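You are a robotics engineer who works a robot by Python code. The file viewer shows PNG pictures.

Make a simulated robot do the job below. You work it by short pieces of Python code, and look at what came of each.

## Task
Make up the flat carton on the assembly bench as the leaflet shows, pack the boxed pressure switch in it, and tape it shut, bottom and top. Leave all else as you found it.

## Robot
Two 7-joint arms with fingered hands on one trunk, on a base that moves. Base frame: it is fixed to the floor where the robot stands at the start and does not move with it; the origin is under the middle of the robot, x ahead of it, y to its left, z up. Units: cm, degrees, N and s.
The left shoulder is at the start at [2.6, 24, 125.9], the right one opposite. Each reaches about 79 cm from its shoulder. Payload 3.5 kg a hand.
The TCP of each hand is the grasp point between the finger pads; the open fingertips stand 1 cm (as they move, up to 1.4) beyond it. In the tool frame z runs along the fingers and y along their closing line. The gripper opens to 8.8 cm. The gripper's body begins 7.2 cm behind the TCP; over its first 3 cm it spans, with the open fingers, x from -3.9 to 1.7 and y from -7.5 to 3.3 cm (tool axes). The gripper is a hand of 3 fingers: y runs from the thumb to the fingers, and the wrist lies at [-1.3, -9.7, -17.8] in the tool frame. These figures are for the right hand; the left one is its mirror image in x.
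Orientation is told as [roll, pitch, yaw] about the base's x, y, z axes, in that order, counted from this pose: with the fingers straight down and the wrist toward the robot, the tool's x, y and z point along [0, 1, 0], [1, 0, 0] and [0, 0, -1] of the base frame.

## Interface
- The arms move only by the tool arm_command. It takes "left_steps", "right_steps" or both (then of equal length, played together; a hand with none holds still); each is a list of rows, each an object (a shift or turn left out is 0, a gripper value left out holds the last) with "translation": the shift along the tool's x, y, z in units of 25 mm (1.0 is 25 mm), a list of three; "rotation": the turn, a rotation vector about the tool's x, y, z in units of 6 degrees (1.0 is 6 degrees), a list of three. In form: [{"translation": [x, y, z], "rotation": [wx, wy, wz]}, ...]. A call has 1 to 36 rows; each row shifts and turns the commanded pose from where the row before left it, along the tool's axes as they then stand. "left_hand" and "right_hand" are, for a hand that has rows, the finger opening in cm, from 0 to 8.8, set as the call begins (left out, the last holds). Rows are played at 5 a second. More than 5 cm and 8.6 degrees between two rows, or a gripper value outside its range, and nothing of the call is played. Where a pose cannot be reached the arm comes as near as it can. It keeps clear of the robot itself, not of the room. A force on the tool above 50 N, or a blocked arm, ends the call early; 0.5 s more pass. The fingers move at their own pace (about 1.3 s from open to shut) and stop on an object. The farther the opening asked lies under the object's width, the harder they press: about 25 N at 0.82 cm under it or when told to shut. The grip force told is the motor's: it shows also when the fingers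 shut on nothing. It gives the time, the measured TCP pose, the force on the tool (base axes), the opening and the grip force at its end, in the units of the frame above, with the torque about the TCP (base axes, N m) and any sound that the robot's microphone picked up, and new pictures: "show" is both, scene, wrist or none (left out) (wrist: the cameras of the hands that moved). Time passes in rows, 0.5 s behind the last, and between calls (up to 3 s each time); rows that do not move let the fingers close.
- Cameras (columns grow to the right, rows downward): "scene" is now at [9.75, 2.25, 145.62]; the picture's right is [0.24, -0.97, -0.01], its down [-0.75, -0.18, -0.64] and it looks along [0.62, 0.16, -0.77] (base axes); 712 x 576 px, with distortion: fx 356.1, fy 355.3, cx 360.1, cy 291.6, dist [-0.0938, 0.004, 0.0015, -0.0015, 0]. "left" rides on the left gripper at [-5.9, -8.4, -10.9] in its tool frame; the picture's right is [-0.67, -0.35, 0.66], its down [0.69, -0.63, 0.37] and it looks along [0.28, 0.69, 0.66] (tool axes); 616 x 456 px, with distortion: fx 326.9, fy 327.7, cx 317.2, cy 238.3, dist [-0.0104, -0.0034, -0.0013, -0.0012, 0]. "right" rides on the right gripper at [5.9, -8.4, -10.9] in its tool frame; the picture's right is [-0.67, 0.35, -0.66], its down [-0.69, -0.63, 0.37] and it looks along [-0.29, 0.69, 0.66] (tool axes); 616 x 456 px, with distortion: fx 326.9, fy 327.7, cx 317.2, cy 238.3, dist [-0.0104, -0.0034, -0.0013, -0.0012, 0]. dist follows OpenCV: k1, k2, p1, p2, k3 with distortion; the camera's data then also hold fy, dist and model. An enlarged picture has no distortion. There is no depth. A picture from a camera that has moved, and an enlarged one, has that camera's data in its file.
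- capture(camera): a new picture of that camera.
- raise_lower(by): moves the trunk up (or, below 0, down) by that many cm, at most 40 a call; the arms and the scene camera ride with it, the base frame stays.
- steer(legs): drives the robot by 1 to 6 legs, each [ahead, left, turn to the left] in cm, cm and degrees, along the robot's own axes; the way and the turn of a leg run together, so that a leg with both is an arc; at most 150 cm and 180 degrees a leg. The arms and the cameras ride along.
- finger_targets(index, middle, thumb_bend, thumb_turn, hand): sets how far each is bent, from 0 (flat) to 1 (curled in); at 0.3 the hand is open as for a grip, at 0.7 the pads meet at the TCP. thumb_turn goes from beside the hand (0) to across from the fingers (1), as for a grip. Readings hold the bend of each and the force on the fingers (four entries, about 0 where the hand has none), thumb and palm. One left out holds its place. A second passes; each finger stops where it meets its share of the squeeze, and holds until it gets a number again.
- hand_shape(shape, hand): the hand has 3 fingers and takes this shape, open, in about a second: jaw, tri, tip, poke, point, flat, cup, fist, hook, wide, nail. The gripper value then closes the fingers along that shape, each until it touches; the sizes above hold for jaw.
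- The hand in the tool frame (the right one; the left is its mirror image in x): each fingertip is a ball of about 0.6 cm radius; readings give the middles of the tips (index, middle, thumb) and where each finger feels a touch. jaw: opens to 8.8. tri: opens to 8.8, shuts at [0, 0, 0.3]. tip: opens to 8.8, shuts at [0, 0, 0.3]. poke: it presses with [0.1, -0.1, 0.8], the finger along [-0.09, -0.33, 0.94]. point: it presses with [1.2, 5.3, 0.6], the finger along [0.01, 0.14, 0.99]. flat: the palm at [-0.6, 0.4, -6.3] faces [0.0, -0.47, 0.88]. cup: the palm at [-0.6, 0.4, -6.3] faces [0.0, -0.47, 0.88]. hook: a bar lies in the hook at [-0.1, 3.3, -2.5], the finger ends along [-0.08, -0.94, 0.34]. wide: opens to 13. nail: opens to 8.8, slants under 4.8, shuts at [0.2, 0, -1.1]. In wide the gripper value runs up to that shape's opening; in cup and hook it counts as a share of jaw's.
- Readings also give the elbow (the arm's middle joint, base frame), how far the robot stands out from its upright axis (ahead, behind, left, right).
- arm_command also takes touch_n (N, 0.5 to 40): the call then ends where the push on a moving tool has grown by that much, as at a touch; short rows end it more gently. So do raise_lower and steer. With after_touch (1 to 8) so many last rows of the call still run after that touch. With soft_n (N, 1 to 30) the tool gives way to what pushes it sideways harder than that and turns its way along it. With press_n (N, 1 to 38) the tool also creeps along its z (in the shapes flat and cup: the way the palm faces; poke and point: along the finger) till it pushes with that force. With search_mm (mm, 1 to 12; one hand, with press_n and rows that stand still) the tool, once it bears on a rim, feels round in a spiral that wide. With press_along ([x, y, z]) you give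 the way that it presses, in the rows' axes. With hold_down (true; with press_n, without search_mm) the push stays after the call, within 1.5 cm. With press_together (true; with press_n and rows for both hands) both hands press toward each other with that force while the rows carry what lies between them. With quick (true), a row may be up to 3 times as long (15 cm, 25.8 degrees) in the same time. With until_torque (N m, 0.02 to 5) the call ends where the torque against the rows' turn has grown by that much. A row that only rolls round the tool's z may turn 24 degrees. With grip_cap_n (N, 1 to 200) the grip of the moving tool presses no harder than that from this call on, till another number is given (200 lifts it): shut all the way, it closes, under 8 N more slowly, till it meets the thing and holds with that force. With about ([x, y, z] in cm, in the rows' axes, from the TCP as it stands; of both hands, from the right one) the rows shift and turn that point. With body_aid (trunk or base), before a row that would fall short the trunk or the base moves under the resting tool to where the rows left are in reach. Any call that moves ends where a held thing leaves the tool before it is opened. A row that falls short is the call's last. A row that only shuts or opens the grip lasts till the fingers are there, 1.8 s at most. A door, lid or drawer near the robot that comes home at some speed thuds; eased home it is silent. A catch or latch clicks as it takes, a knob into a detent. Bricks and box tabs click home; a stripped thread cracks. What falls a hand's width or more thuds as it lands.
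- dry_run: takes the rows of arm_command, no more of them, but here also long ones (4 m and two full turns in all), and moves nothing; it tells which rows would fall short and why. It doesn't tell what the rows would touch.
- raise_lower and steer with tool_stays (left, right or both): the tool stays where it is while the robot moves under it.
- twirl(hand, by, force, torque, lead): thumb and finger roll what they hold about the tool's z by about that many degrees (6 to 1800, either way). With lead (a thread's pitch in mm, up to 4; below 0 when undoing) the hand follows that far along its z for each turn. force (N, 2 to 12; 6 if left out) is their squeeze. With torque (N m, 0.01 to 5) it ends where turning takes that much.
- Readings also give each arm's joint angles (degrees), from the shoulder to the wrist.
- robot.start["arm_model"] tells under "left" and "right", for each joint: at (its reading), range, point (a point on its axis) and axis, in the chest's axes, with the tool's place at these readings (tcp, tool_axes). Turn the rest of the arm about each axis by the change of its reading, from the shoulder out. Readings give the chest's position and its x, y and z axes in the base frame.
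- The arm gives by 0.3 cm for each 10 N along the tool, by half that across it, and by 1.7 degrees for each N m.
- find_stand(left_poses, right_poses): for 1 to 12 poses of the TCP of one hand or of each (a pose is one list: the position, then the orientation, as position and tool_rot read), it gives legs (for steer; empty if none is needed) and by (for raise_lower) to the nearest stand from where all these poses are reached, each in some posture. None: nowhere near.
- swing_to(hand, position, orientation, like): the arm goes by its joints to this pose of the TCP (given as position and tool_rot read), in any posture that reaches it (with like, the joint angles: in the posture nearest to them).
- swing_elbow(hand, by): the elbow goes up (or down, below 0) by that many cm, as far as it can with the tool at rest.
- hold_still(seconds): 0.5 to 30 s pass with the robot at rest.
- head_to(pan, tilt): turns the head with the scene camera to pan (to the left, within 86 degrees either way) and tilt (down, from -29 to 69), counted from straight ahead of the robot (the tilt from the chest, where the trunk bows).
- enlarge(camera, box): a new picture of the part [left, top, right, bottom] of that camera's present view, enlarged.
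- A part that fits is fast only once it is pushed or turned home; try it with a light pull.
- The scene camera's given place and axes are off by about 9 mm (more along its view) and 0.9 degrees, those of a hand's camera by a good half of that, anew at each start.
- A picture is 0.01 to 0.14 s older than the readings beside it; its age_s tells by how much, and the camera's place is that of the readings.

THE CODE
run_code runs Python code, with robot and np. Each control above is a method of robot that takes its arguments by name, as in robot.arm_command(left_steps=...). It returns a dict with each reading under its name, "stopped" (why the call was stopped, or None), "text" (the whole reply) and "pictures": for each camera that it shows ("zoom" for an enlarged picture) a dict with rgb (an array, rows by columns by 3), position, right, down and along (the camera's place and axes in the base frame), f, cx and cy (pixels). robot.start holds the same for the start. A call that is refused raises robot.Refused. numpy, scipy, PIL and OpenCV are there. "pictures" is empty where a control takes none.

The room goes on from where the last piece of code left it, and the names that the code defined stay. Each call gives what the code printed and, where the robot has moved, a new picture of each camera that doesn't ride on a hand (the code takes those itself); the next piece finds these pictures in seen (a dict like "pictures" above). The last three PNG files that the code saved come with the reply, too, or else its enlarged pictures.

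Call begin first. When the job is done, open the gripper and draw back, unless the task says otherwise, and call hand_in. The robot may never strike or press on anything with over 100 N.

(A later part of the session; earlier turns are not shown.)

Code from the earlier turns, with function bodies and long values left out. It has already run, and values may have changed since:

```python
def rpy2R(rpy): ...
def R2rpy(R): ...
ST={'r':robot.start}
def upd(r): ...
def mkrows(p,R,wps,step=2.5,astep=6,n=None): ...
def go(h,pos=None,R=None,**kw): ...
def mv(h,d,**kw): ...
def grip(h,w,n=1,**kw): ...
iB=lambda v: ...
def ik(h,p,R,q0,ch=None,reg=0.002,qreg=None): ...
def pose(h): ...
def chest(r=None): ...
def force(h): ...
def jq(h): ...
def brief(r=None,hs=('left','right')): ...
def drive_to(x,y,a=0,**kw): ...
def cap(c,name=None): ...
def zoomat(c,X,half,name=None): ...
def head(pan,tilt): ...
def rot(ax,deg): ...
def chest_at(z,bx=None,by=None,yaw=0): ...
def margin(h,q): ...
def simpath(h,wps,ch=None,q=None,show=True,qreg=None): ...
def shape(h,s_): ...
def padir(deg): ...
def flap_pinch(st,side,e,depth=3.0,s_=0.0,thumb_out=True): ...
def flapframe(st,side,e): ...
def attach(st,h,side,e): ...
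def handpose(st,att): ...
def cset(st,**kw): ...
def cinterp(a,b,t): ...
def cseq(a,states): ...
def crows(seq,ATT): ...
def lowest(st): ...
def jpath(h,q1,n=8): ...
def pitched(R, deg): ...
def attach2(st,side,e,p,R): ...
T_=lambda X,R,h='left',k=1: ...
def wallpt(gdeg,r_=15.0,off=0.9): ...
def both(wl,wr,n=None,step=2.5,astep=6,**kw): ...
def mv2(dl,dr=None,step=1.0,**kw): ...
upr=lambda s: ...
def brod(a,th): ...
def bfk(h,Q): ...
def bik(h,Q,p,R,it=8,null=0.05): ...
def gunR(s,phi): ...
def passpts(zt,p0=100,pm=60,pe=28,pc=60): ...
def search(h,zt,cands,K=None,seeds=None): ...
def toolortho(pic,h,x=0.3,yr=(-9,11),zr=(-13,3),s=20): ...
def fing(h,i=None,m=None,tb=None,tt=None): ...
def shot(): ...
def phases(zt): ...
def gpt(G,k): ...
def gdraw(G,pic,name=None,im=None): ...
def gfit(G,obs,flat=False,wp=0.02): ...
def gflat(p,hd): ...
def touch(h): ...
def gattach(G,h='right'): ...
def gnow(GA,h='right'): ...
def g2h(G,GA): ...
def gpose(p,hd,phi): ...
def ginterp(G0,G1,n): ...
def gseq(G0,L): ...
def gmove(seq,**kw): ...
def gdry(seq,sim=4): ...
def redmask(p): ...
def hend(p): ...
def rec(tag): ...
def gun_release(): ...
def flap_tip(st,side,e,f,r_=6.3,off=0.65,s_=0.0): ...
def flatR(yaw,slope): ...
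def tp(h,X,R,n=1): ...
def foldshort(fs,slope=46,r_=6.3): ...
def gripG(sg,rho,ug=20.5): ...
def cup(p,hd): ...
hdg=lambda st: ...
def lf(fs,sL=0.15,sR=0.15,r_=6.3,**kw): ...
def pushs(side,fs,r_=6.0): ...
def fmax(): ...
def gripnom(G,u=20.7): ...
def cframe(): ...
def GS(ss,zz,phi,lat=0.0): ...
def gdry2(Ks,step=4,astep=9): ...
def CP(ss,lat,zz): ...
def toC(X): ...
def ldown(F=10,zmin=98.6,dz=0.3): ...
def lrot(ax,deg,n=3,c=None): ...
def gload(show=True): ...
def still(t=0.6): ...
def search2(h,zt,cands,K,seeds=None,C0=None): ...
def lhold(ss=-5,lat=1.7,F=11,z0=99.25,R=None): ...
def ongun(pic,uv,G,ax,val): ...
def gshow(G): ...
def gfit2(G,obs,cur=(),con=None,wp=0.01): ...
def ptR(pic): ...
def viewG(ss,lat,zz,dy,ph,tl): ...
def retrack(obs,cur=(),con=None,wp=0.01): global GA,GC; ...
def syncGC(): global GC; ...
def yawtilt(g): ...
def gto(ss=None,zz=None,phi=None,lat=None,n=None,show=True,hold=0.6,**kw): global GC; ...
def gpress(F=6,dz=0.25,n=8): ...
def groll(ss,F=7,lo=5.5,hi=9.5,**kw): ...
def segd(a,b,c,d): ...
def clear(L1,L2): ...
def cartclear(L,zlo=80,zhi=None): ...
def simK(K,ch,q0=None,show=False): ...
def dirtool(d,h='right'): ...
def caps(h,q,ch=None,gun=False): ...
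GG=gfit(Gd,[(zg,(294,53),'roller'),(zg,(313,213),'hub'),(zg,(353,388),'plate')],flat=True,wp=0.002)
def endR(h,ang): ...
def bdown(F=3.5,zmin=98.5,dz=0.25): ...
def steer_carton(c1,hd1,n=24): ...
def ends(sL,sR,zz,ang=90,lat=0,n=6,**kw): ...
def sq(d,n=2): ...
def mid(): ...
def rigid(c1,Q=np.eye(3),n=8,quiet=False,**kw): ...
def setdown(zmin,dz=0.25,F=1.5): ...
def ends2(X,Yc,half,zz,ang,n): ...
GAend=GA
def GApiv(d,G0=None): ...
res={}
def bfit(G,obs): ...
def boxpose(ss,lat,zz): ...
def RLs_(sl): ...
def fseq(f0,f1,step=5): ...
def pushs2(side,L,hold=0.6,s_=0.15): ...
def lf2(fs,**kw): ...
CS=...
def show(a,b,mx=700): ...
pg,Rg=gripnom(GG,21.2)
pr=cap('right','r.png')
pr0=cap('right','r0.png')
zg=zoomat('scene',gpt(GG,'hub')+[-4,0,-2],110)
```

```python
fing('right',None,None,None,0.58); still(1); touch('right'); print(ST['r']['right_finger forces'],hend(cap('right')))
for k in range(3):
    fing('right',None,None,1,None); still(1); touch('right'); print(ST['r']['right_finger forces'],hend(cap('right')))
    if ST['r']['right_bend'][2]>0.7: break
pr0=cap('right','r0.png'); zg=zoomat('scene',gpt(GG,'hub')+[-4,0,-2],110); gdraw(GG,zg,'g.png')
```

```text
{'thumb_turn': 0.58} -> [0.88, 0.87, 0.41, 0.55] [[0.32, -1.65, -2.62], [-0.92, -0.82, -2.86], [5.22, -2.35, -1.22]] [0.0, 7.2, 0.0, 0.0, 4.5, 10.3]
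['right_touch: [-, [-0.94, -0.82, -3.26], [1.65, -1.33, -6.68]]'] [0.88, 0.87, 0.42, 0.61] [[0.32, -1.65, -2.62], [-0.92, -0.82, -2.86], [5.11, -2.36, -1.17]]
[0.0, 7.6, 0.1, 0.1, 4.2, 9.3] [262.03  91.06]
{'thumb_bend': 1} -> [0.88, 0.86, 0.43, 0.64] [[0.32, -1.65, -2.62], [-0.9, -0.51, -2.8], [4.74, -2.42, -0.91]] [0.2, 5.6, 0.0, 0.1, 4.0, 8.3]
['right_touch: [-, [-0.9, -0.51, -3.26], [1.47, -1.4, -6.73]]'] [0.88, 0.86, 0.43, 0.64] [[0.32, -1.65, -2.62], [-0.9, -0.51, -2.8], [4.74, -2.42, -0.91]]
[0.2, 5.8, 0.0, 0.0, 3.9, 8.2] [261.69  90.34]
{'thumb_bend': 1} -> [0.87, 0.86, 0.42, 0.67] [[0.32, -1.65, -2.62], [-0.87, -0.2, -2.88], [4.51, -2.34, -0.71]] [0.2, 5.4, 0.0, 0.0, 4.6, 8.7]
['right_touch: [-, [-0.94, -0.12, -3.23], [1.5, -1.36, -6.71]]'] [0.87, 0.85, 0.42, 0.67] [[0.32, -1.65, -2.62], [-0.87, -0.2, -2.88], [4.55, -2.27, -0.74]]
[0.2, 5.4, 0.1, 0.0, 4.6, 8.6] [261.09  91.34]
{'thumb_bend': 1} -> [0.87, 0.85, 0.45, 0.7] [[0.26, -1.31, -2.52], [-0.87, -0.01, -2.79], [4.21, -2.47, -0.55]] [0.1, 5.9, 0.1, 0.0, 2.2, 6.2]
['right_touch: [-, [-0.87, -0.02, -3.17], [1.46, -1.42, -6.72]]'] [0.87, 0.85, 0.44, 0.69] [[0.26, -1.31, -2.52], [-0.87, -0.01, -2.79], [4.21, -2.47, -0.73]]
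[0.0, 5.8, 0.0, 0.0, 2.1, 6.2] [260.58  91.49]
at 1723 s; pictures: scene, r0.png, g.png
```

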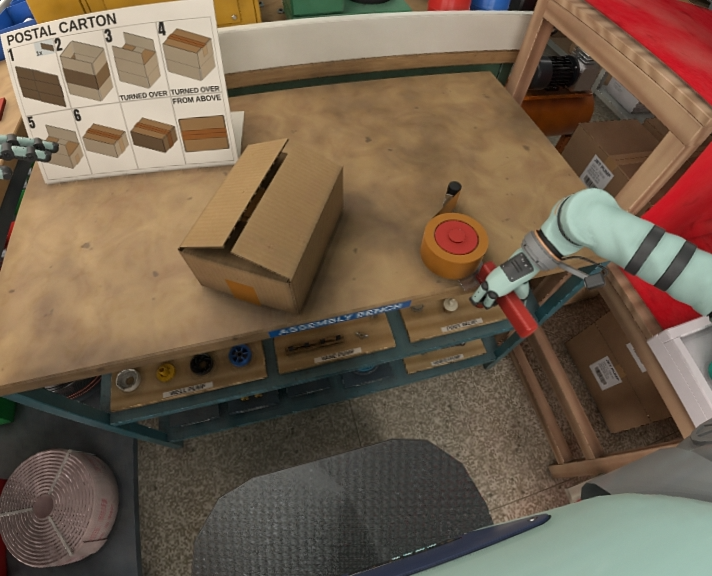

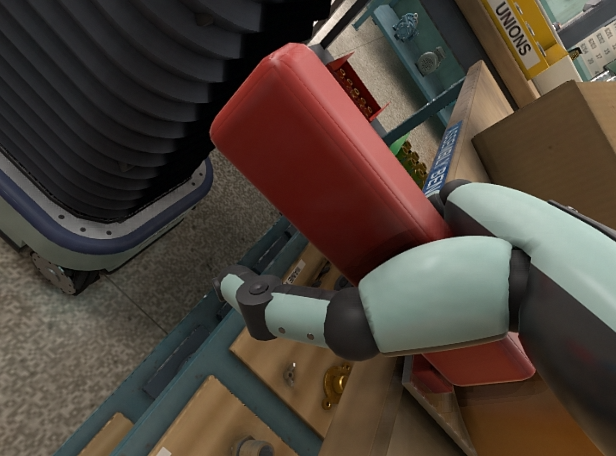

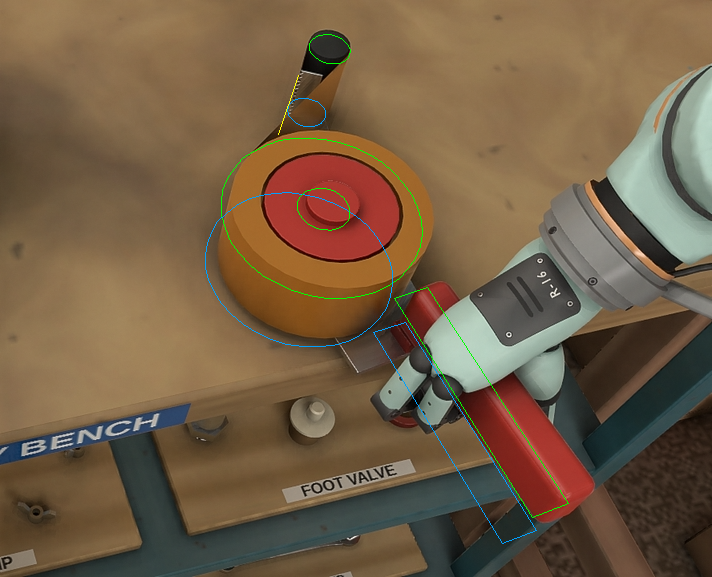

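```python
fing('right',None,None,0.3,0.55); fing('right',1,1); still(1); touch('right'); print(ST['r']['right_finger forces'],hend(cap('right')))
fing('right',1,1); still(1); touch('right'); print(ST['r']['right_finger forces'],hend(cap('right')))
brief(hs=('right',))
pr0=cap('right','r0.png'); zg=zoomat('scene',gpt(GG,'hub')+[-4,0,-2],110); gdraw(GG,zg,'g.png')
```

```text
{'thumb_bend': 0.3, 'thumb_turn': 0.55} -> [0.87, 0.84, 0.36, 0.35] [[0.26, -1.31, -2.52], [-0.87, 0.3, -2.93], [7.36, -3.02, -2.93]] [0.0, 5.7, 0.0, 0.0, 2.7, 7.7]
{'index': 1, 'middle': 1} -> [0.9, 0.87, 0.36, 0.17] [[0.22, -1.46, -3.29], [-0.7, -0.26, -3.11], [8.03, -2.02, -3.86]] [9.8, 9.5, 0.0, 0.0, 9.4, 18.8]
['right_touch: [[0.31, -1.37, -3.63], [-0.91, -0.19, -3.39], [2.28, -1.31, -7.06]]'] [0.9, 0.87, 0.36, 0.17] [[0.22, -1.46, -3.29], [-0.7, -0.26, -3.11], [8.03, -2.02, -3.86]]
[9.8, 9.4, 0.0, 0.1, 9.3, 19.1] [273.12  73.5 ]
{'index': 1, 'middle': 1} -> [0.91, 0.89, 0.38, 0.08] [[0.35, -1.32, -3.34], [-0.82, -0.47, -3.32], [8.8, -1.5, -5.81]] [7.3, 15.9, 0.1, 0.0, 4.9, 25.3]
['right_touch: [[0.29, -1.24, -3.74], [-0.94, -0.4, -3.66], [8.4, -1.09, -5.78]]'] [0.91, 0.89, 0.38, 0.07] [[0.35, -1.32, -3.34], [-0.82, -0.47, -3.32], [8.76, -1.49, -5.94]]
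[7.3, 15.8, 0.0, 0.0, 4.7, 25.2] [231.84 120.5 ]
t=1728.3 stopped=None
 right: p=[ 50.68 -19.37  78.43] rpy=[ 0.2 -0.1 95.3] F=[-0.4  0.9 -0.2] M=[-0.05  0.19  0.05] w=7.26 g=26.5 ff=[7.3, 15.8, 0.0, 0.0, 4.7, 25.2] j=[ 15  72 -24 105 127 -80 -57] elb=[ 27. -39. 103.]
  > stops so far: 3, the hardest at 52 N
at 1728 s; pictures: scene, r0.png, g.png
```

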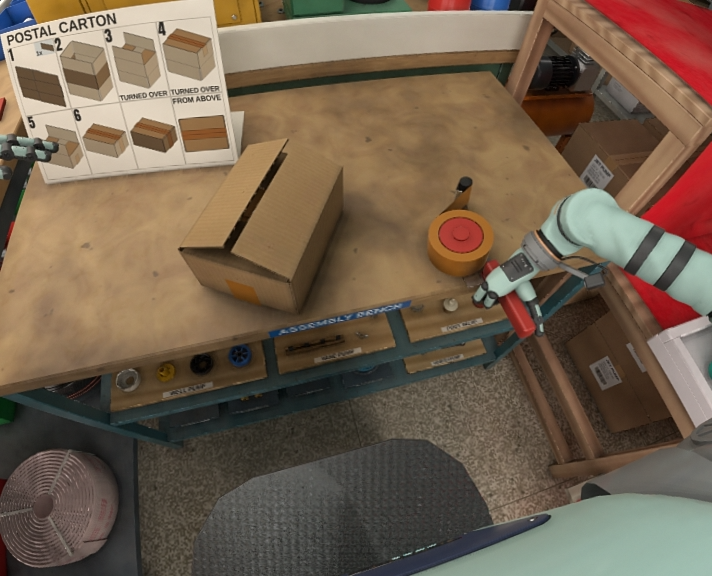

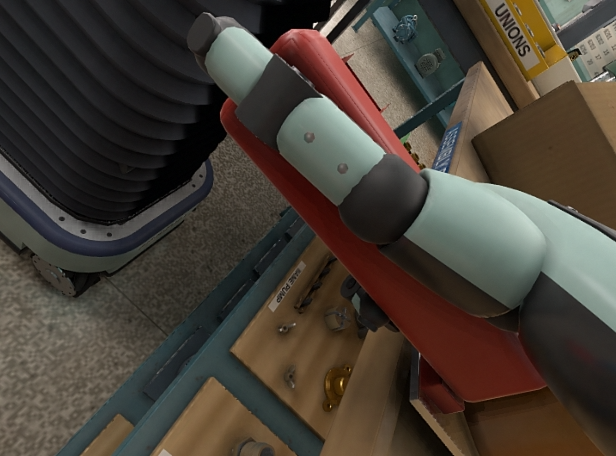

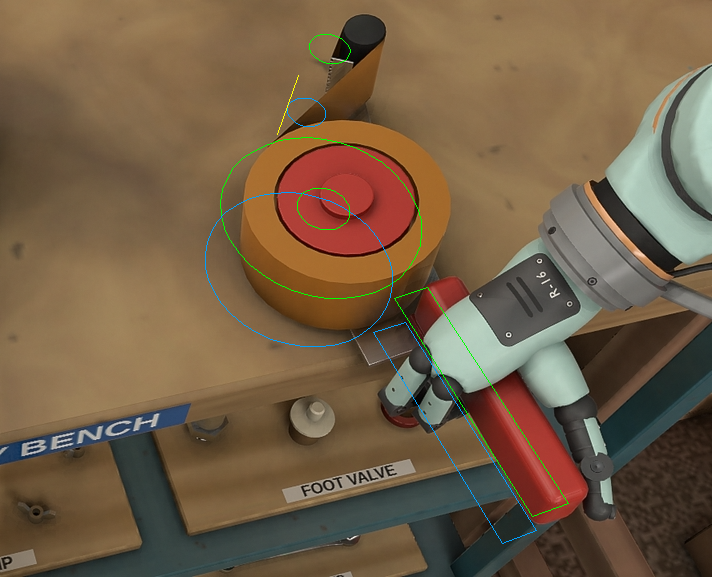

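```python
def gst(): 
    still(1); touch('right'); print('   ff',ST['r']['right_finger forces'],hend(cap('right')).round(0),'F',force('right').round(1),'M',iB(ST['r']['right_moment']).round(2))
fing('right',None,None,0.4,0.55); gst()
fing('right',None,None,0.4,0.55); gst()
pr0=cap('right','r0.png'); zg=zoomat('scene',gpt(GG,'hub')+[-4,0,-2],110); gdraw(GG,zg,'g.png')
```

```text
{'thumb_bend': 0.4, 'thumb_turn': 0.55} -> [0.91, 0.89, 0.4, 0.24] [[0.35, -1.32, -3.34], [-0.82, -0.47, -3.32], [7.58, -2.78, -3.28]] [7.9, 15.0, 0.0, 0.0, 1.5, 20.9]
['right_touch: [[0.26, -1.14, -3.76], [-0.85, -0.37, -3.63], [1.86, -1.32, -7.17]]'] [0.91, 0.89, 0.41, 0.24] [[0.35, -1.32, -3.34], [-0.82, -0.47, -3.32], [7.73, -2.78, -3.5]]
   ff [7.9, 14.7, 0.1, 0.1, 1.3, 21.8] [268.  77.] F [-0.3 -0.3 -0.1] M [ 0.05  0.17 -0.04]
{'thumb_bend': 0.4, 'thumb_turn': 0.55} -> [0.91, 0.89, 0.36, 0.42] [[0.32, -1.2, -3.5], [-0.82, -0.47, -3.32], [6.62, -3.41, -2.06]] [8.0, 14.9, 0.1, 0.0, 2.0, 21.6]
['right_touch: [[0.29, -1.31, -3.71], [-0.85, -0.42, -3.62], [1.51, -1.32, -7.18]]'] [0.91, 0.89, 0.33, 0.45] [[0.32, -1.2, -3.5], [-0.82, -0.47, -3.32], [6.41, -3.46, -1.97]]
   ff [8.0, 14.8, 0.0, 0.0, 3.4, 22.7] [267.  78.] F [-0.7 -0.6  0.2] M [ 0.06  0.22 -0.06]
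at 1732 s; pictures: scene, r0.png, g.png
```

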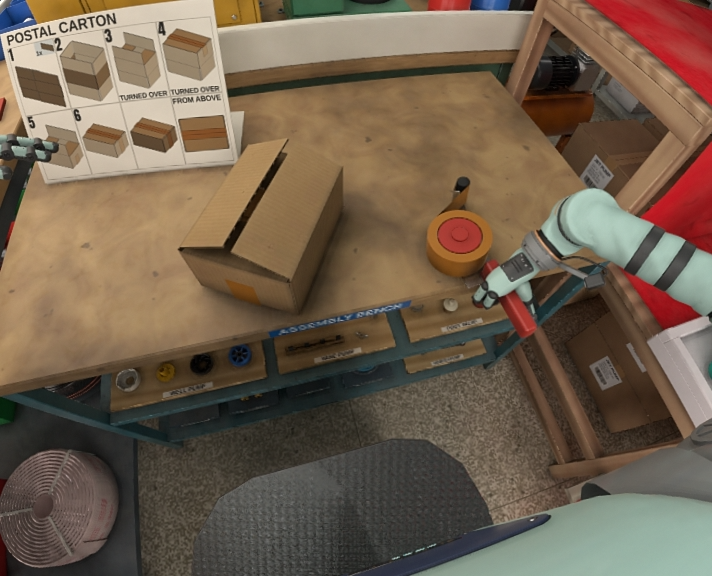

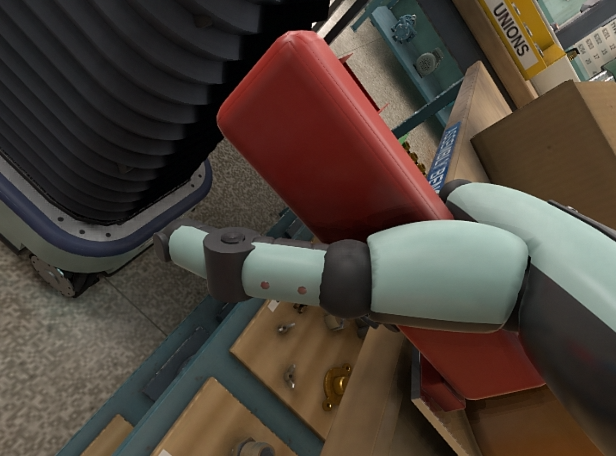

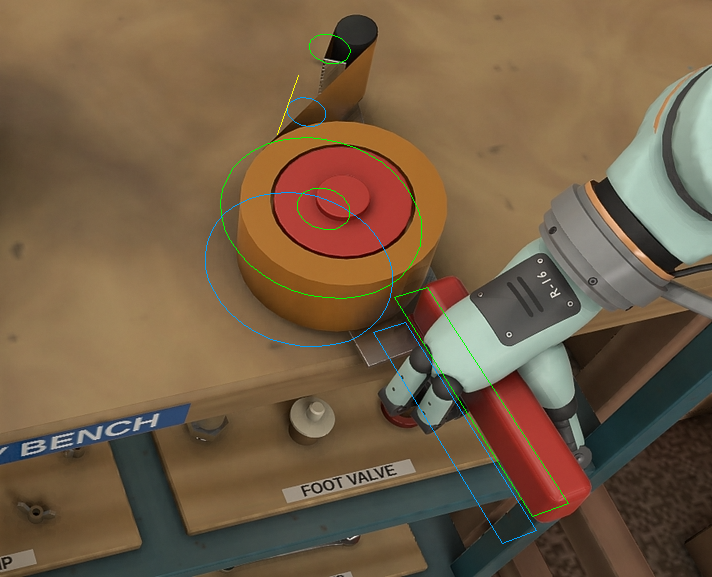

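```python
fing('right',None,None,0.4,0.58); gst()
mv('right',[0,0,1],step=0.25,quiet=True); gst()
mv('right',[0,0,1.5],step=0.3,quiet=True); gst()
pr0=cap('right','r0.png'); zg=zoomat('scene',gpt(GG,'hub')+[-4,0,0],110); gdraw(GG,zg,'g.png')
```

```text
{'thumb_bend': 0.4, 'thumb_turn': 0.58} -> [0.91, 0.89, 0.36, 0.59] [[0.32, -1.2, -3.5], [-0.82, -0.47, -3.32], [5.39, -3.9, -1.29]] [8.1, 14.7, 0.1, 0.1, 0.7, 21.2]
['right_touch: [[0.32, -1.14, -3.67], [-0.75, -0.44, -3.57], [1.31, -1.32, -7.22]]'] [0.91, 0.89, 0.37, 0.59] [[0.32, -1.2, -3.5], [-0.82, -0.47, -3.32], [5.39, -3.9, -1.29]]
   ff [7.9, 14.8, 0.1, 0.0, 0.6, 21.3] [267.  78.] F [0.5 0.6 0.8] M [ 0.02  0.18 -0.04]
['right_touch: [[0.28, -1.2, -3.76], [-0.88, -0.41, -3.61], [1.41, -1.42, -7.03]]'] [0.91, 0.89, 0.38, 0.62] [[0.29, -1.14, -3.45], [-0.82, -0.47, -3.32], [5.06, -3.91, -0.93]]
   ff [8.3, 16.8, 0.0, 0.0, 2.0, 24.6] [267.  76.] F [-0.5 -0.6 -3.8] M [-0.13  0.38 -0.02]
['right_touch: [[0.36, -1.06, -3.79], [-0.95, -0.47, -3.6], [1.4, -1.45, -6.9]]'] [0.91, 0.89, 0.38, 0.62] [[0.29, -1.14, -3.45], [-0.82, -0.47, -3.32], [5.06, -3.91, -0.93]]
   ff [8.2, 17.0, 0.0, 0.0, 2.1, 24.8] [266.  77.] F [ 0.1  0.8 -4.5] M [-0.12  0.39  0.  ]
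at 1739 s; pictures: scene, r0.png, g.png
```

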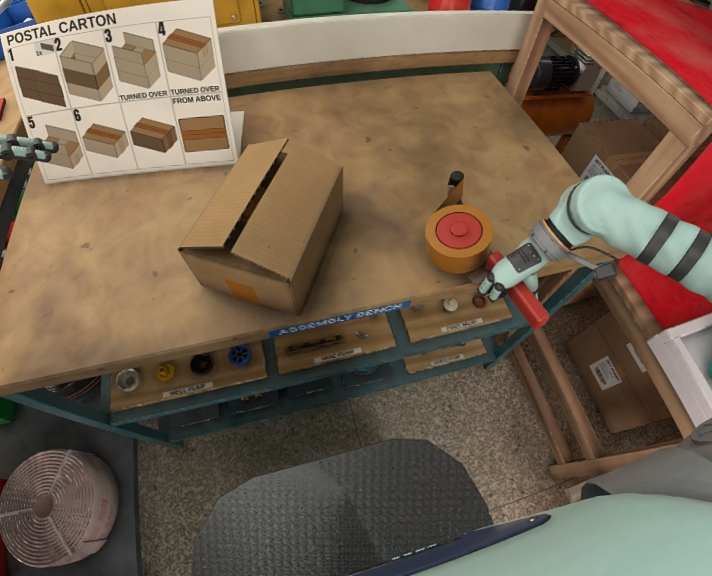

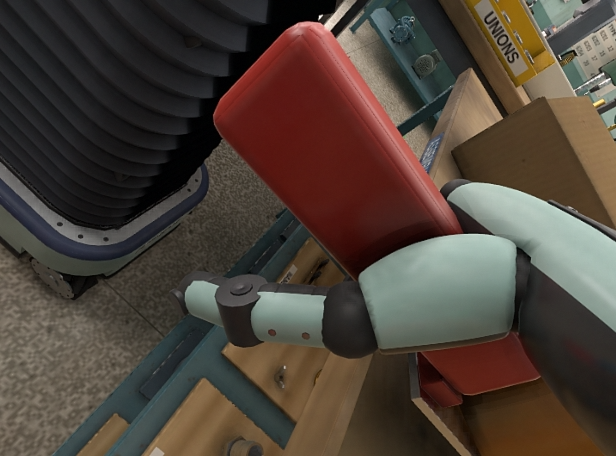

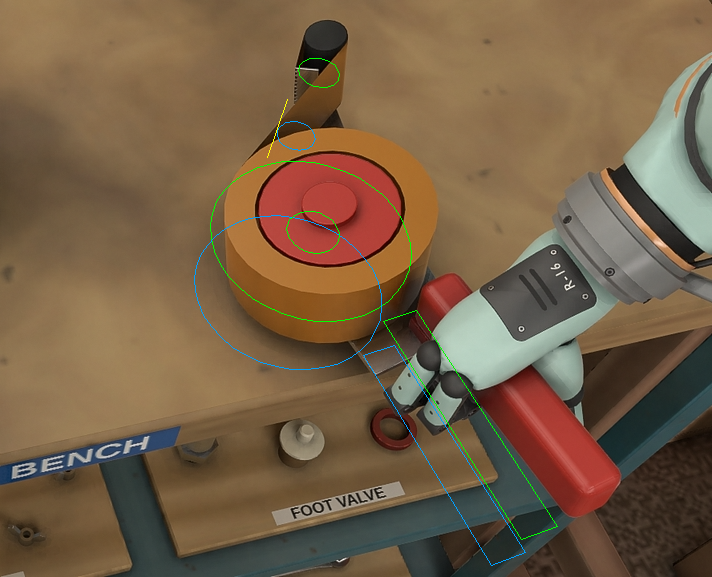

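```python
fing('right',None,None,1,None); gst()
fing('right',None,None,1,None); gst()
pr0=cap('right','r0.png'); zg=zoomat('scene',gpt(GG,'hub')+[-4,0,0],110); gdraw(GG,zg,'g.png')
```

```text
{'thumb_bend': 1} -> [0.91, 0.89, 0.41, 0.65] [[0.29, -1.14, -3.45], [-0.82, -0.47, -3.32], [4.74, -3.18, -0.75]] [9.2, 16.8, 0.0, 0.1, 2.6, 25.5]
['right_touch: [[0.34, -1.04, -3.73], [-0.94, -0.51, -3.49], [1.35, -1.49, -6.78]]'] [0.91, 0.89, 0.4, 0.65] [[0.29, -1.14, -3.45], [-0.82, -0.47, -3.32], [4.8, -3.25, -0.89]]
   ff [9.3, 16.9, 0.0, 0.1, 2.4, 25.5] [268.  75.] F [-0.6 -0.3 -4.7] M [-0.1   0.39  0.02]
{'thumb_bend': 1} -> [0.91, 0.89, 0.42, 0.67] [[0.29, -1.14, -3.45], [-0.82, -0.47, -3.32], [4.46, -2.9, -0.73]] [9.1, 16.9, 0.1, 0.0, 3.5, 26.3]
['right_touch: [[0.33, -0.99, -3.74], [-0.93, -0.5, -3.49], [1.39, -1.52, -6.85]]'] [0.91, 0.89, 0.41, 0.67] [[0.29, -1.14, -3.45], [-0.82, -0.47, -3.32], [4.56, -2.89, -0.74]]
   ff [9.1, 16.8, 0.1, 0.0, 3.6, 26.4] [268.  75.] F [ 0.1  0.1 -4. ] M [-0.11  0.34 -0.03]
at 1743 s; pictures: scene, r0.png, g.png
```

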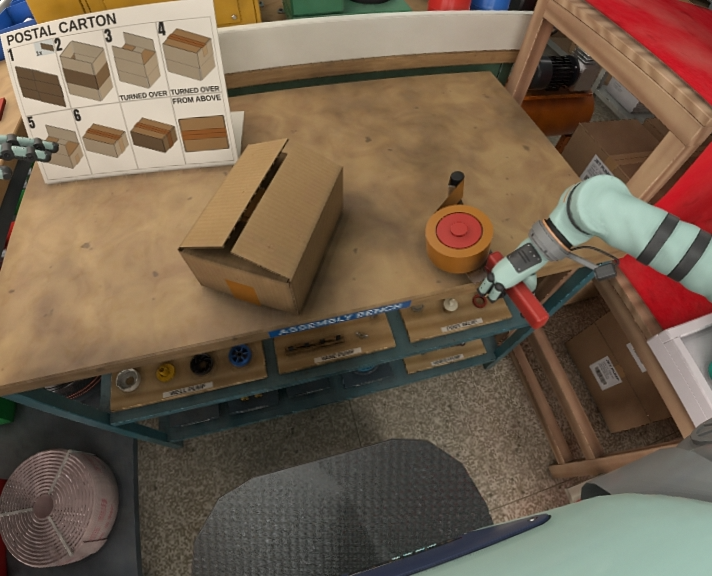

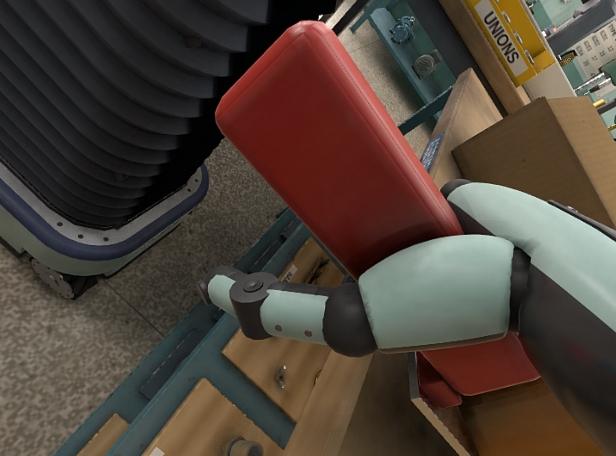

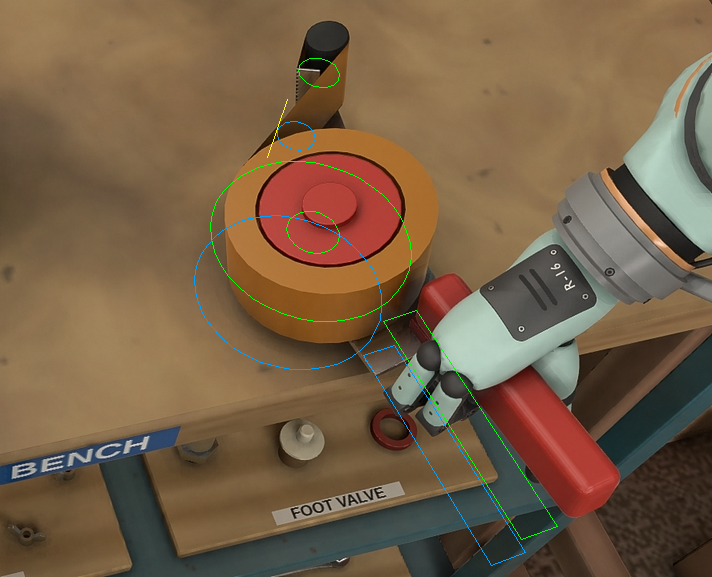

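```python
fing('right',None,None,0.33,0.66); gst()
if ST['r']['right_finger forces'][4]>0.4: fing('right',None,None,0.25,0.7); gst()
pr0=cap('right','r0.png')
```

```text
{'thumb_bend': 0.33, 'thumb_turn': 0.66} -> [0.91, 0.89, 0.33, 0.55] [[0.29, -1.05, -3.45], [-0.76, -0.66, -3.3], [5.53, -3.52, -1.12]] [8.9, 17.5, 0.0, 0.1, 10.9, 32.2]
['right_touch: [[0.35, -1.02, -3.8], [-0.95, -0.47, -3.63], [1.83, -1.38, -6.87]]'] [0.91, 0.89, 0.35, 0.45] [[0.29, -1.05, -3.45], [-0.76, -0.66, -3.3], [6.57, -2.76, -1.89]]
   ff [8.8, 17.5, 0.0, 0.0, 7.8, 31.2] [272.  71.] F [-0.1  0.4 -3.9] M [-0.09  0.37  0.02]
{'thumb_bend': 0.25, 'thumb_turn': 0.7} -> [0.91, 0.89, 0.37, 0.57] [[0.29, -1.05, -3.45], [-0.76, -0.66, -3.3], [5.67, -4.4, -1.6]] [9.4, 17.8, 0.1, 0.1, 2.6, 26.7]
['right_touch: [[0.34, -1.02, -3.65], [-0.96, -0.51, -3.5], [1.49, -1.48, -6.78]]'] [0.91, 0.89, 0.35, 0.63] [[0.29, -1.05, -3.45], [-0.76, -0.66, -3.3], [4.9, -4.42, -0.99]]
   ff [9.9, 17.8, 0.1, 0.0, 3.3, 25.9] [270.  76.] F [-0.2 -0.2 -4.4] M [-0.15  0.42  0.  ]
at 1747 s; pictures: scene, r0.png
```

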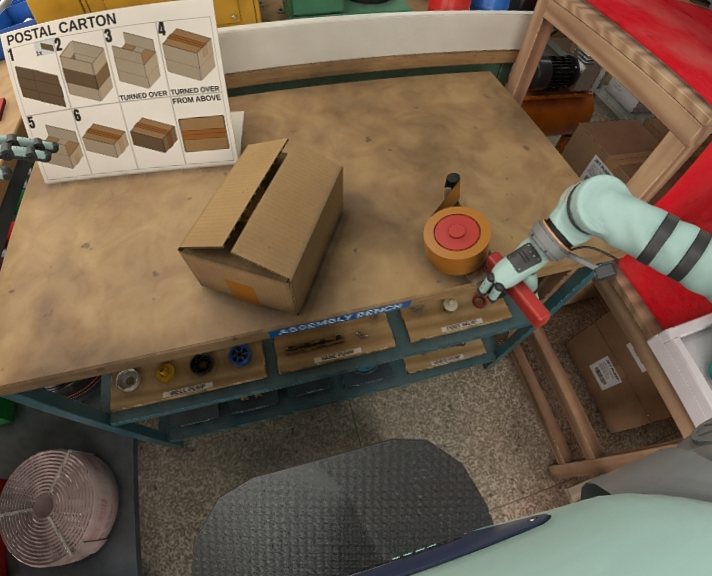

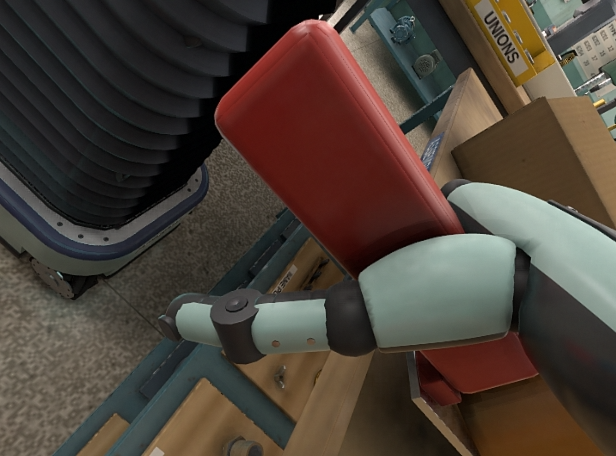

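```python
fing('right',None,None,1,0.62); gst()
mv('right',[2,0,6],step=1.0,quiet=True); gst()
GA=GApiv(40); Gn=gnow(GA)
zg=zoomat('scene',gpt(Gn,'hub')+[-4,0,0],115,'g0.png'); gdraw(Gn,zg,'g.png'); pr2=cap('right','r.png')
```

```text
{'thumb_bend': 1, 'thumb_turn': 0.62} -> [0.91, 0.89, 0.34, 0.59] [[0.28, -1.05, -3.5], [-0.76, -0.66, -3.3], [4.95, -2.82, -0.68]] [10.1, 17.8, 0.0, 0.0, 17.1, 40.0]
['right_touch: [[0.24, -0.96, -3.7], [-0.77, -0.45, -3.47], [1.73, -1.47, -6.32]]'] [0.91, 0.89, 0.36, 0.62] [[0.27, -1.02, -3.32], [-0.76, -0.66, -3.3], [4.73, -2.66, -0.66]]
   ff [9.9, 18.3, 0.1, 0.1, 15.9, 36.7] [276.  70.] F [-0.3  0.2 -4.2] M [-0.09  0.38  0.02]
['right_touch: [[0.33, -0.95, -3.66], [-0.76, -0.46, -3.45], [1.66, -1.47, -6.31]]'] [0.91, 0.89, 0.36, 0.62] [[0.27, -1.02, -3.32], [-0.76, -0.66, -3.3], [4.73, -2.66, -0.66]]
   ff [9.8, 18.6, 0.0, 0.0, 15.1, 35.5] [276.  70.] F [-0.   0.3 -4.3] M [-0.1   0.36 -0.03]
at 1752 s; pictures: scene, g0.png, g.png, r.png
```

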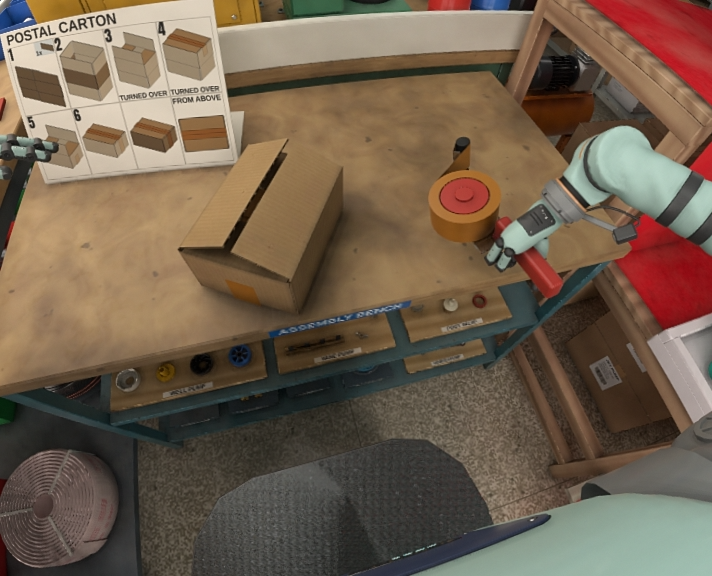

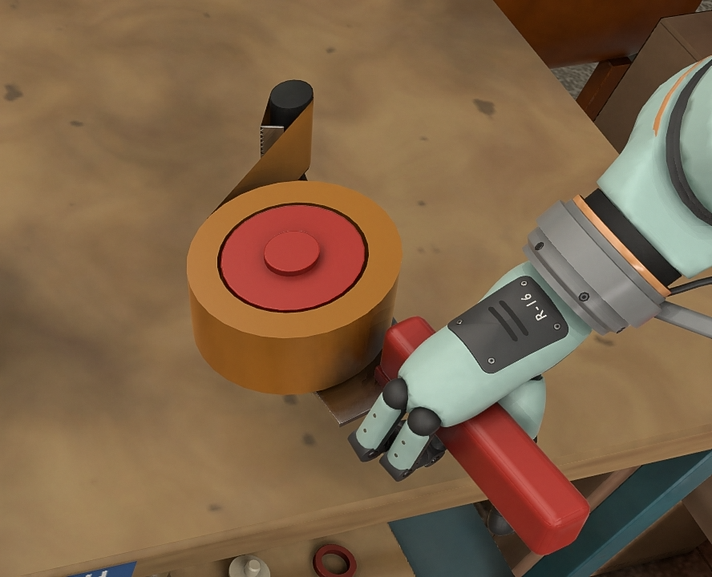

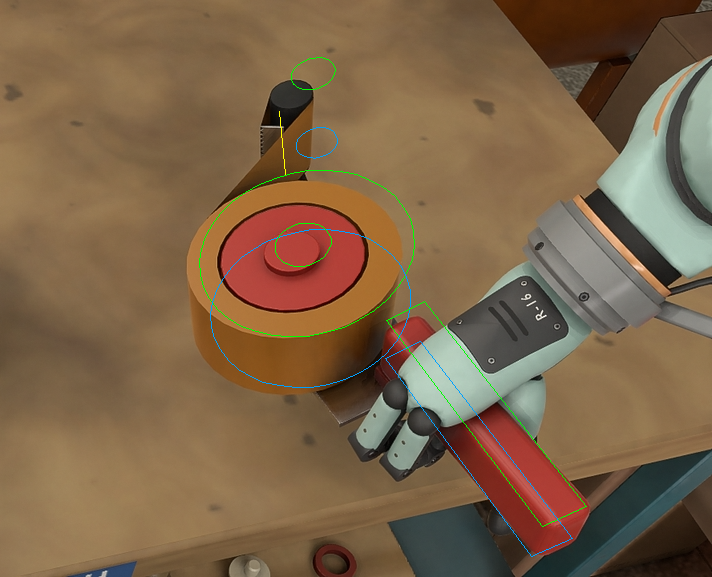

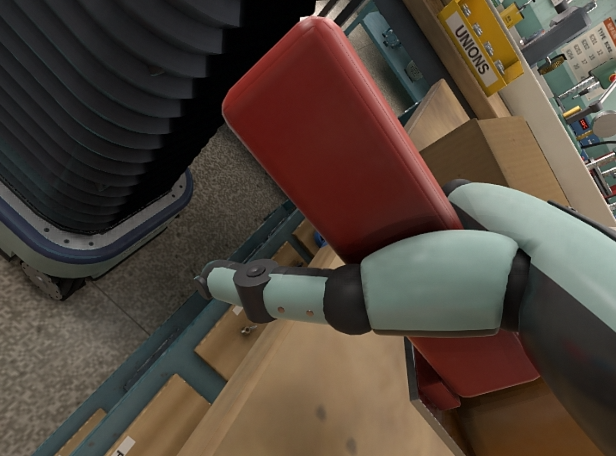

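```python
G=gfit2(Gn,[(zg,(291,95),'roller'),(zg,(292,251),'hub'),(zg,(339,424),'plate'),(pr2,hend(pr2),'heR')],[(zg,(188,262),'rp'),(zg,(402,245),'rp'),(zg,(300,181),'rp'),(zg,(290,337),'rp'),(zg,(290,392),'rm'),(zg,(215,368),'rm')],wp=0.003)
gdraw(G,zg,'g.png'); GA=gattach(G); GA1=GA; print(GA)
def benchclear(L):
    out=[]
    for a,b,r_,n in L:
        X=a+(b-a)*np.linspace(0,1,12)[:,None]; d=np.c_[np.maximum(54.6-X[:,0],0),np.maximum(X[:,2]-80,0)]
        out.append((round(np.linalg.norm(d,axis=1).min()-r_,1),n))
    return min(out)
zt=90.4
Kfar=[(-9,91.6,90),(-12.4,91.6,95),(-14.6,91,120),(-14.2,89,140),(-13.6,86.2,140)]
Ktop=[(-9,91.6,88),(0,91.6,86),(12.4,91.6,80)]
Knear=[(12.4,92,70),(15,92,35),(13.6,88.5,5),(13.6,86.2,2),(14,86.2,30),(14.5,86.2,58)]
for name,K in(('far',Kfar),('top',Ktop),('near',Knear)):
    cands=[(hdg(CS),bx,by,cz,yw) for bx in(6,9,12,15,18) for by in(4,10,16,22,28) for cz in(102,106,110,114) for yw in(0,11,22)]
    sc,Q=search2('right',zt,cands,K); o=np.argsort(-sc)[:60]; out=[]
    for i in o:
        ch=chest_at(cands[i][3],cands[i][1],cands[i][2],cands[i][4]); Ls=[caps('right',q,ch,gun=True) for q in Q[i]]
        out.append((cands[i][1:],round(sc[i]),min(cartclear(L[:4]) for L in Ls),min(benchclear(L[:4]) for L in Ls),Q[i][0].round(0),Q[i][-1].round(0)))
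    res[name]=(cands,sc,Q); print(name,(sc>10).sum())
    for x in [x for x in out if x[2][0]>4 and x[3][0]>3][:9]: print('  ',x[0],x[1],float(x[2][0]),x[2][1],float(x[3][0]),x[3][1],x[4],x[5])
```

```text
res [ 0.12 -0.04 -0.01 -0.04  0.1  -0.3  -0.11 -0.03  0.11 -0.05 -0.09 -0.11
  0.14  0.21] d [-0.26  0.76  0.18  8.67  3.26  1.15]
roller [-20.18  28.26  91.32] phi 7.2 axis yaw -2.3 tilt 76.8
(array([-21.47,  -3.33,  -4.21]), array([[ 0.03,  0.99, -0.1 ],
       [ 0.98, -0.01,  0.21],
       [ 0.2 , -0.1 , -0.97]]))
far 61
   (18, 4, 114, 22) 30 10.1 fore 5.4 upper [ 47.   7.  -1. 108.  -0. -77. 130.] [ 61.  23.  18.  54.  40. -71. 130.]
   (18, 10, 114, 22) 29 8.9 fore 4.4 upper [ 42.  12.   4. 115.   9. -79. 126.] [ 56.  29.  18.  57.  48. -74. 128.]
   (18, 4, 106, 11) 26 8.4 fore 3.1 upper [ 69.   3.  -6. 102.   6. -87. 133.] [ 80.  17.  13.  49.  39. -78. 135.]
   (15, 4, 110, 22) 26 8.9 fore 4.0 upper [ 57.  10.   3. 105.   5. -81. 129.] [ 70.  27.  18.  48.  41. -72. 130.]
   (18, 16, 114, 22) 24 7.9 fore 3.9 upper [ 38.  18.  11. 120.  19. -79. 123.] [ 53.  36.  17.  56.  57. -74. 124.]
   (18, 16, 110, 11) 22 7.7 fore 3.2 upper [ 53.  14.   2. 112.  20. -82. 125.] [ 71.  29.   8.  45.  56. -72. 123.]
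   (18, 22, 114, 22) 22 7.4 fore 4.0 upper [ 33.  24.  18. 122.  29. -78. 120.] [ 51.  43.  17.  52.  67. -73. 118.]
   (18, 28, 114, 22) 22 7.2 fore 4.9 upper [ 28.  31.  25. 121.  39. -74. 117.] [ 51.  50.  15.  44.  76. -71. 109.]
   (18, 10, 110, 11) 22 8.9 fore 3.9 upper [ 57.   8.  -4. 107.  10. -81. 129.] [ 74.  23.   8.  44.  48. -70. 127.]
top 162
   (6, 22, 110, 0) 24 11.0 fore 13.4 upper [ 73.  18.  -7.  68.  20. -47. 115.] [ 54.   1. -22. 115.   0. -80. 131.]
   (6, 22, 106, 0) 24 9.4 fore 10.1 upper [ 78.  20.  -6.  72.  24. -54. 117.] [ 63.   1. -19. 117.   6. -90. 132.]
   (6, 22, 102, 0) 24 7.8 fore 6.9 upper [ 84.  21.  -4.  75.  27. -62. 118.] [ 72.   1. -16. 118.  12. -99. 133.]
   (6, 22, 114, 0) 23 12.6 fore 17.0 upper [ 68.  16.  -9.  63.  16. -38. 114.] [ 46.   0. -23. 112.  -6. -71. 130.]
   (6, 16, 110, 11) 23 9.8 fore 10.2 upper [ 65.  20.   0.  81.  15. -57. 119.] [ 52.   0. -19. 118.  -7. -86. 132.]
   (6, 16, 106, 11) 23 7.9 fore 6.7 upper [ 71.  21.   2.  84.  19. -65. 120.] [ 61.   0. -17. 120.  -1. -95. 132.]
   (6, 10, 110, 22) 23 8.8 fore 7.8 upper [ 59.  21.   8.  90.  11. -65. 122.] [ 51.  -0. -16. 119. -13. -90. 133.]
   (9, 22, 114, 0) 23 11.7 fore 14.7 upper [ 63.  16.  -8.  75.  16. -46. 116.] [ 43.  -0. -26. 118.  -6. -76. 131.]
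   (6, 10, 106, 22) 23 6.7 fore 4.4 upper [ 66.  23.   9.  93.  15. -73. 122.] [ 60.   0. -14. 121.  -8. -99. 132.]
near 91
   (6, 10, 106, 22) 21 9.1 fore 7.1 upper [ 58.   1. -22. 122. -17. -94. 130.] [ 43.  -2. -36. 121. -44. -77. 130.]
   (6, 16, 106, 11) 21 10.2 fore 8.8 upper [ 59.   1. -25. 122. -10. -91. 130.] [ 42.  -2. -39. 122. -39. -72. 127.]
   (6, 10, 102, 22) 20 6.3 upper 4.2 upper [  68.    1.  -19.  124.  -11. -102.  128.] [ 52.  -2. -34. 124. -37. -85. 125.]
   (9, 10, 110, 22) 19 10.2 fore 8.5 upper [ 48.  -0. -28. 124. -24. -91. 133.] [ 34.  -2. -42. 119. -53. -75. 136.]
   (6, 16, 102, 11) 18 7.8 fore 5.5 upper [ 69.   1. -22. 123.  -4. -99. 129.] [ 51.  -3. -37. 126. -31. -80. 123.]
   (9, 10, 106, 22) 18 7.6 fore 5.1 upper [ 57.  -1. -26. 126. -18. -99. 131.] [ 42.  -3. -41. 123. -46. -81. 130.]
   (9, 16, 106, 11) 17 8.7 fore 6.6 upper [ 58.  -1. -28. 127. -11. -96. 130.] [ 40.  -3. -43. 126. -41. -75. 126.]
   (12, 10, 110, 22) 17 8.9 fore 6.2 upper [ 47.  -2. -32. 127. -26. -95. 133.] [ 32.  -3. -46. 121. -55. -79. 136.]
   (6, 4, 102, 22) 17 7.9 fore 5.1 upper [ 72.  -3. -23. 111. -17. -99. 134.] [ 59.  -6. -37. 111. -40. -87. 133.]
at 1752 s; pictures: g.png
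```

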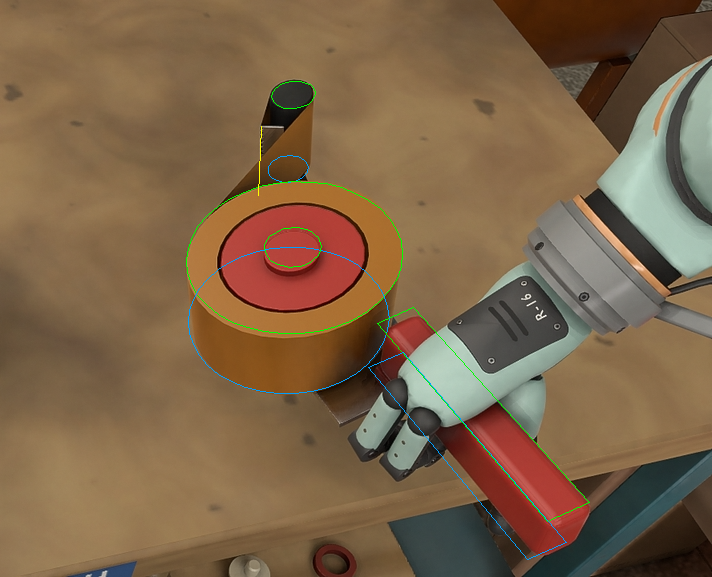

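```python
def RHy(y): return rot(padir(y),2.5)@flatR(y,6)
def evalstand(st,K,lefts,q0=None,verbose=False):
    ch=chest_at(st[2],st[0],st[1],st[3]); sc,Q=search2('right',zt,[(hdg(CS),*st)],K); Ls=[caps('right',q,ch,gun=True) for q in Q[0]]
    o=[st,round(sc[0]),float(min(cartclear(L[:4]) for L in Ls)[0]),float(min(benchclear(L[:4]) for L in Ls)[0])]
    for w_ in lefts:
        ql,e=ik('left',w_[0],w_[1],jq('left'),ch,qreg=[55,45,-35,70,110,-60,-10]); Ll=caps('left',ql,ch)
        o.append((round(e,1),int(ql[3]),round(margin('left',ql)),float(min(clear(L,Ll) for L in Ls)[0]),float(benchclear(Ll[:4])[0])))
    return o
lefts=[tp('left',CP(ss,1.7,90.95),RHy(y)) for ss,y in((1,-85),(3,-75),(4,-65))]
for st in [(18,4,114,22),(18,10,114,22),(21,4,114,22),(21,10,114,22),(21,10,118,22),(21,4,112,11),(21,10,112,11),(21,4,116,11),(18,4,108,11),(21,-2,112,11),(21,-2,110,0)]:
    print(evalstand(st,Kfar,lefts))
```

```text
[(18, 4, 114, 22), 30, 10.1, 5.4, (0.0, 57, 36, 12.0, 10.0), (0.0, 78, 45, 13.0, 10.0), (0.0, 92, 51, 13.1, 10.0)]
[(18, 10, 114, 22), 29, 8.9, 4.4, (0.0, 59, 37, 12.0, 10.0), (0.0, 80, 46, 12.1, 10.0), (0.0, 94, 49, 12.1, 10.0)]
[(21, 4, 114, 22), 28, 9.3, 4.1, (0.0, 69, 37, 12.0, 10.0), (0.0, 87, 47, 12.5, 10.0), (0.0, 100, 43, 12.6, 10.0)]
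[(21, 10, 114, 22), 22, 8.0, 3.1, (0.0, 71, 41, 11.4, 10.0), (0.0, 89, 50, 11.4, 10.0), (0.0, 102, 42, 11.5, 10.0)]
[(21, 10, 118, 22), 26, 10.4, 6.3, (0.0, 61, 37, 12.0, 10.0), (0.0, 81, 46, 13.2, 10.0), (0.0, 94, 49, 13.2, 10.0)]
[(21, 4, 112, 11), 24, 10.3, 5.2, (0.0, 88, 37, 12.0, 10.0), (0.0, 103, 40, 13.2, 10.0), (0.0, 114, 29, 13.4, 10.0)]
[(21, 10, 112, 11), 29, 8.9, 3.9, (0.0, 90, 45, 12.0, 10.0), (0.0, 105, 38, 12.2, 10.0), (0.0, 116, 27, 12.3, 10.0)]
[(21, 4, 116, 11), 21, 12.1, 8.1, (0.0, 80, 38, 12.0, 10.0), (0.0, 96, 48, 13.5, 10.0), (0.0, 107, 36, 14.4, 10.0)]
[(18, 4, 108, 11), 22, 9.4, 4.1, (0.0, 87, 34, 12.0, 10.0), (0.0, 102, 41, 12.6, 10.0), (0.0, 114, 30, 12.7, 10.0)]
[(21, -2, 112, 11), 19, 11.9, 7.1, (0.0, 84, 29, 12.0, 10.0), (0.0, 99, 39, 13.5, 10.0), (0.0, 110, 33, 14.4, 10.0)]
[(21, -2, 110, 0), -3, 13.3, 9.3, (0.0, 98, 27, 12.0, 10.0), (0.0, 111, 33, 13.5, 10.0), (0.0, 121, 22, 14.4, 10.0)]
at 1752 s; pictures: none, as the robot has not moved
```

```python
G0=gnow(GA); print(G0[0])
G1=(np.array([77,-8,99.]),gunR(padir(hdg(CS)),92))
Gm=(np.array([77,-18,99.]),ginterp(G0,G1,2)[0][1])
seq=gseq(G0,[((G0[0]+[0,0,4],G0[1]),3),(Gm,14),(G1,14)])
q=jq('right')
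for g_ in seq[2::4]:
    q=simpath('right',[g2h(g_,GA)],q=q,show=False); L=caps('right',q,gun=True); print(q.round(0),round(margin('right',q)),'elb',L[0][1].round(0),cartclear(L),benchclear(L))
t=robot.dry_run(right_steps=mkrows(*pose('right'),[(*g2h(g_,GA),1) for g_ in seq]))['text']; print(t[:200])
```

```text
[ 74.22 -20.8   91.32]
[ 23.  83. -17. 111. 143. -89. -44.] 21 elb [ 28. -40. 110.] (np.float64(24.7), 'handle') (np.float64(10.8), 'fist')
[ 26.  76. -13. 113. 144. -81. -25.] 20 elb [ 30. -39. 107.] (np.float64(20.4), 'fist') (np.float64(14.9), 'roll')
[ 33.  69. -12. 114. 137. -70.  -5.] 27 elb [ 33. -38. 105.] (np.float64(18.1), 'fist') (np.float64(18.4), 'roll')
[ 41.  63. -13. 111. 125. -58.  16.] 33 elb [ 36. -36. 104.] (np.float64(19.3), 'fist') (np.float64(21.6), 'roll')
[ 48.  59. -15. 108. 104. -48.  43.] 36 elb [ 40. -34. 104.] (np.float64(21.7), 'handle') (np.float64(21.8), 'upper')
[ 53.  49. -12. 104.  77. -50.  75.] 40 elb [ 43. -30. 103.] (np.float64(22.8), 'handle') (np.float64(18.8), 'upper')
[ 56.  38.  -7. 100.  57. -60. 100.] 44 elb [ 46. -25. 101.] (np.float64(23.9), 'handle') (np.float64(16.1), 'upper')
[ 59.  28.  -1.  96.  40. -70. 120.] 48 elb [ 47. -20. 100.] (np.float64(24.4), 'handle') (np.float64(14.7), 'upper')
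every row is in reach
right fingertips at the last pose, as now bent (base frame): [[81.4, 8.6, 120.4], [81.6, 8.4, 119.3], [81.7, 12.2, 124.6]]
at 1752 s; pictures: scene
```

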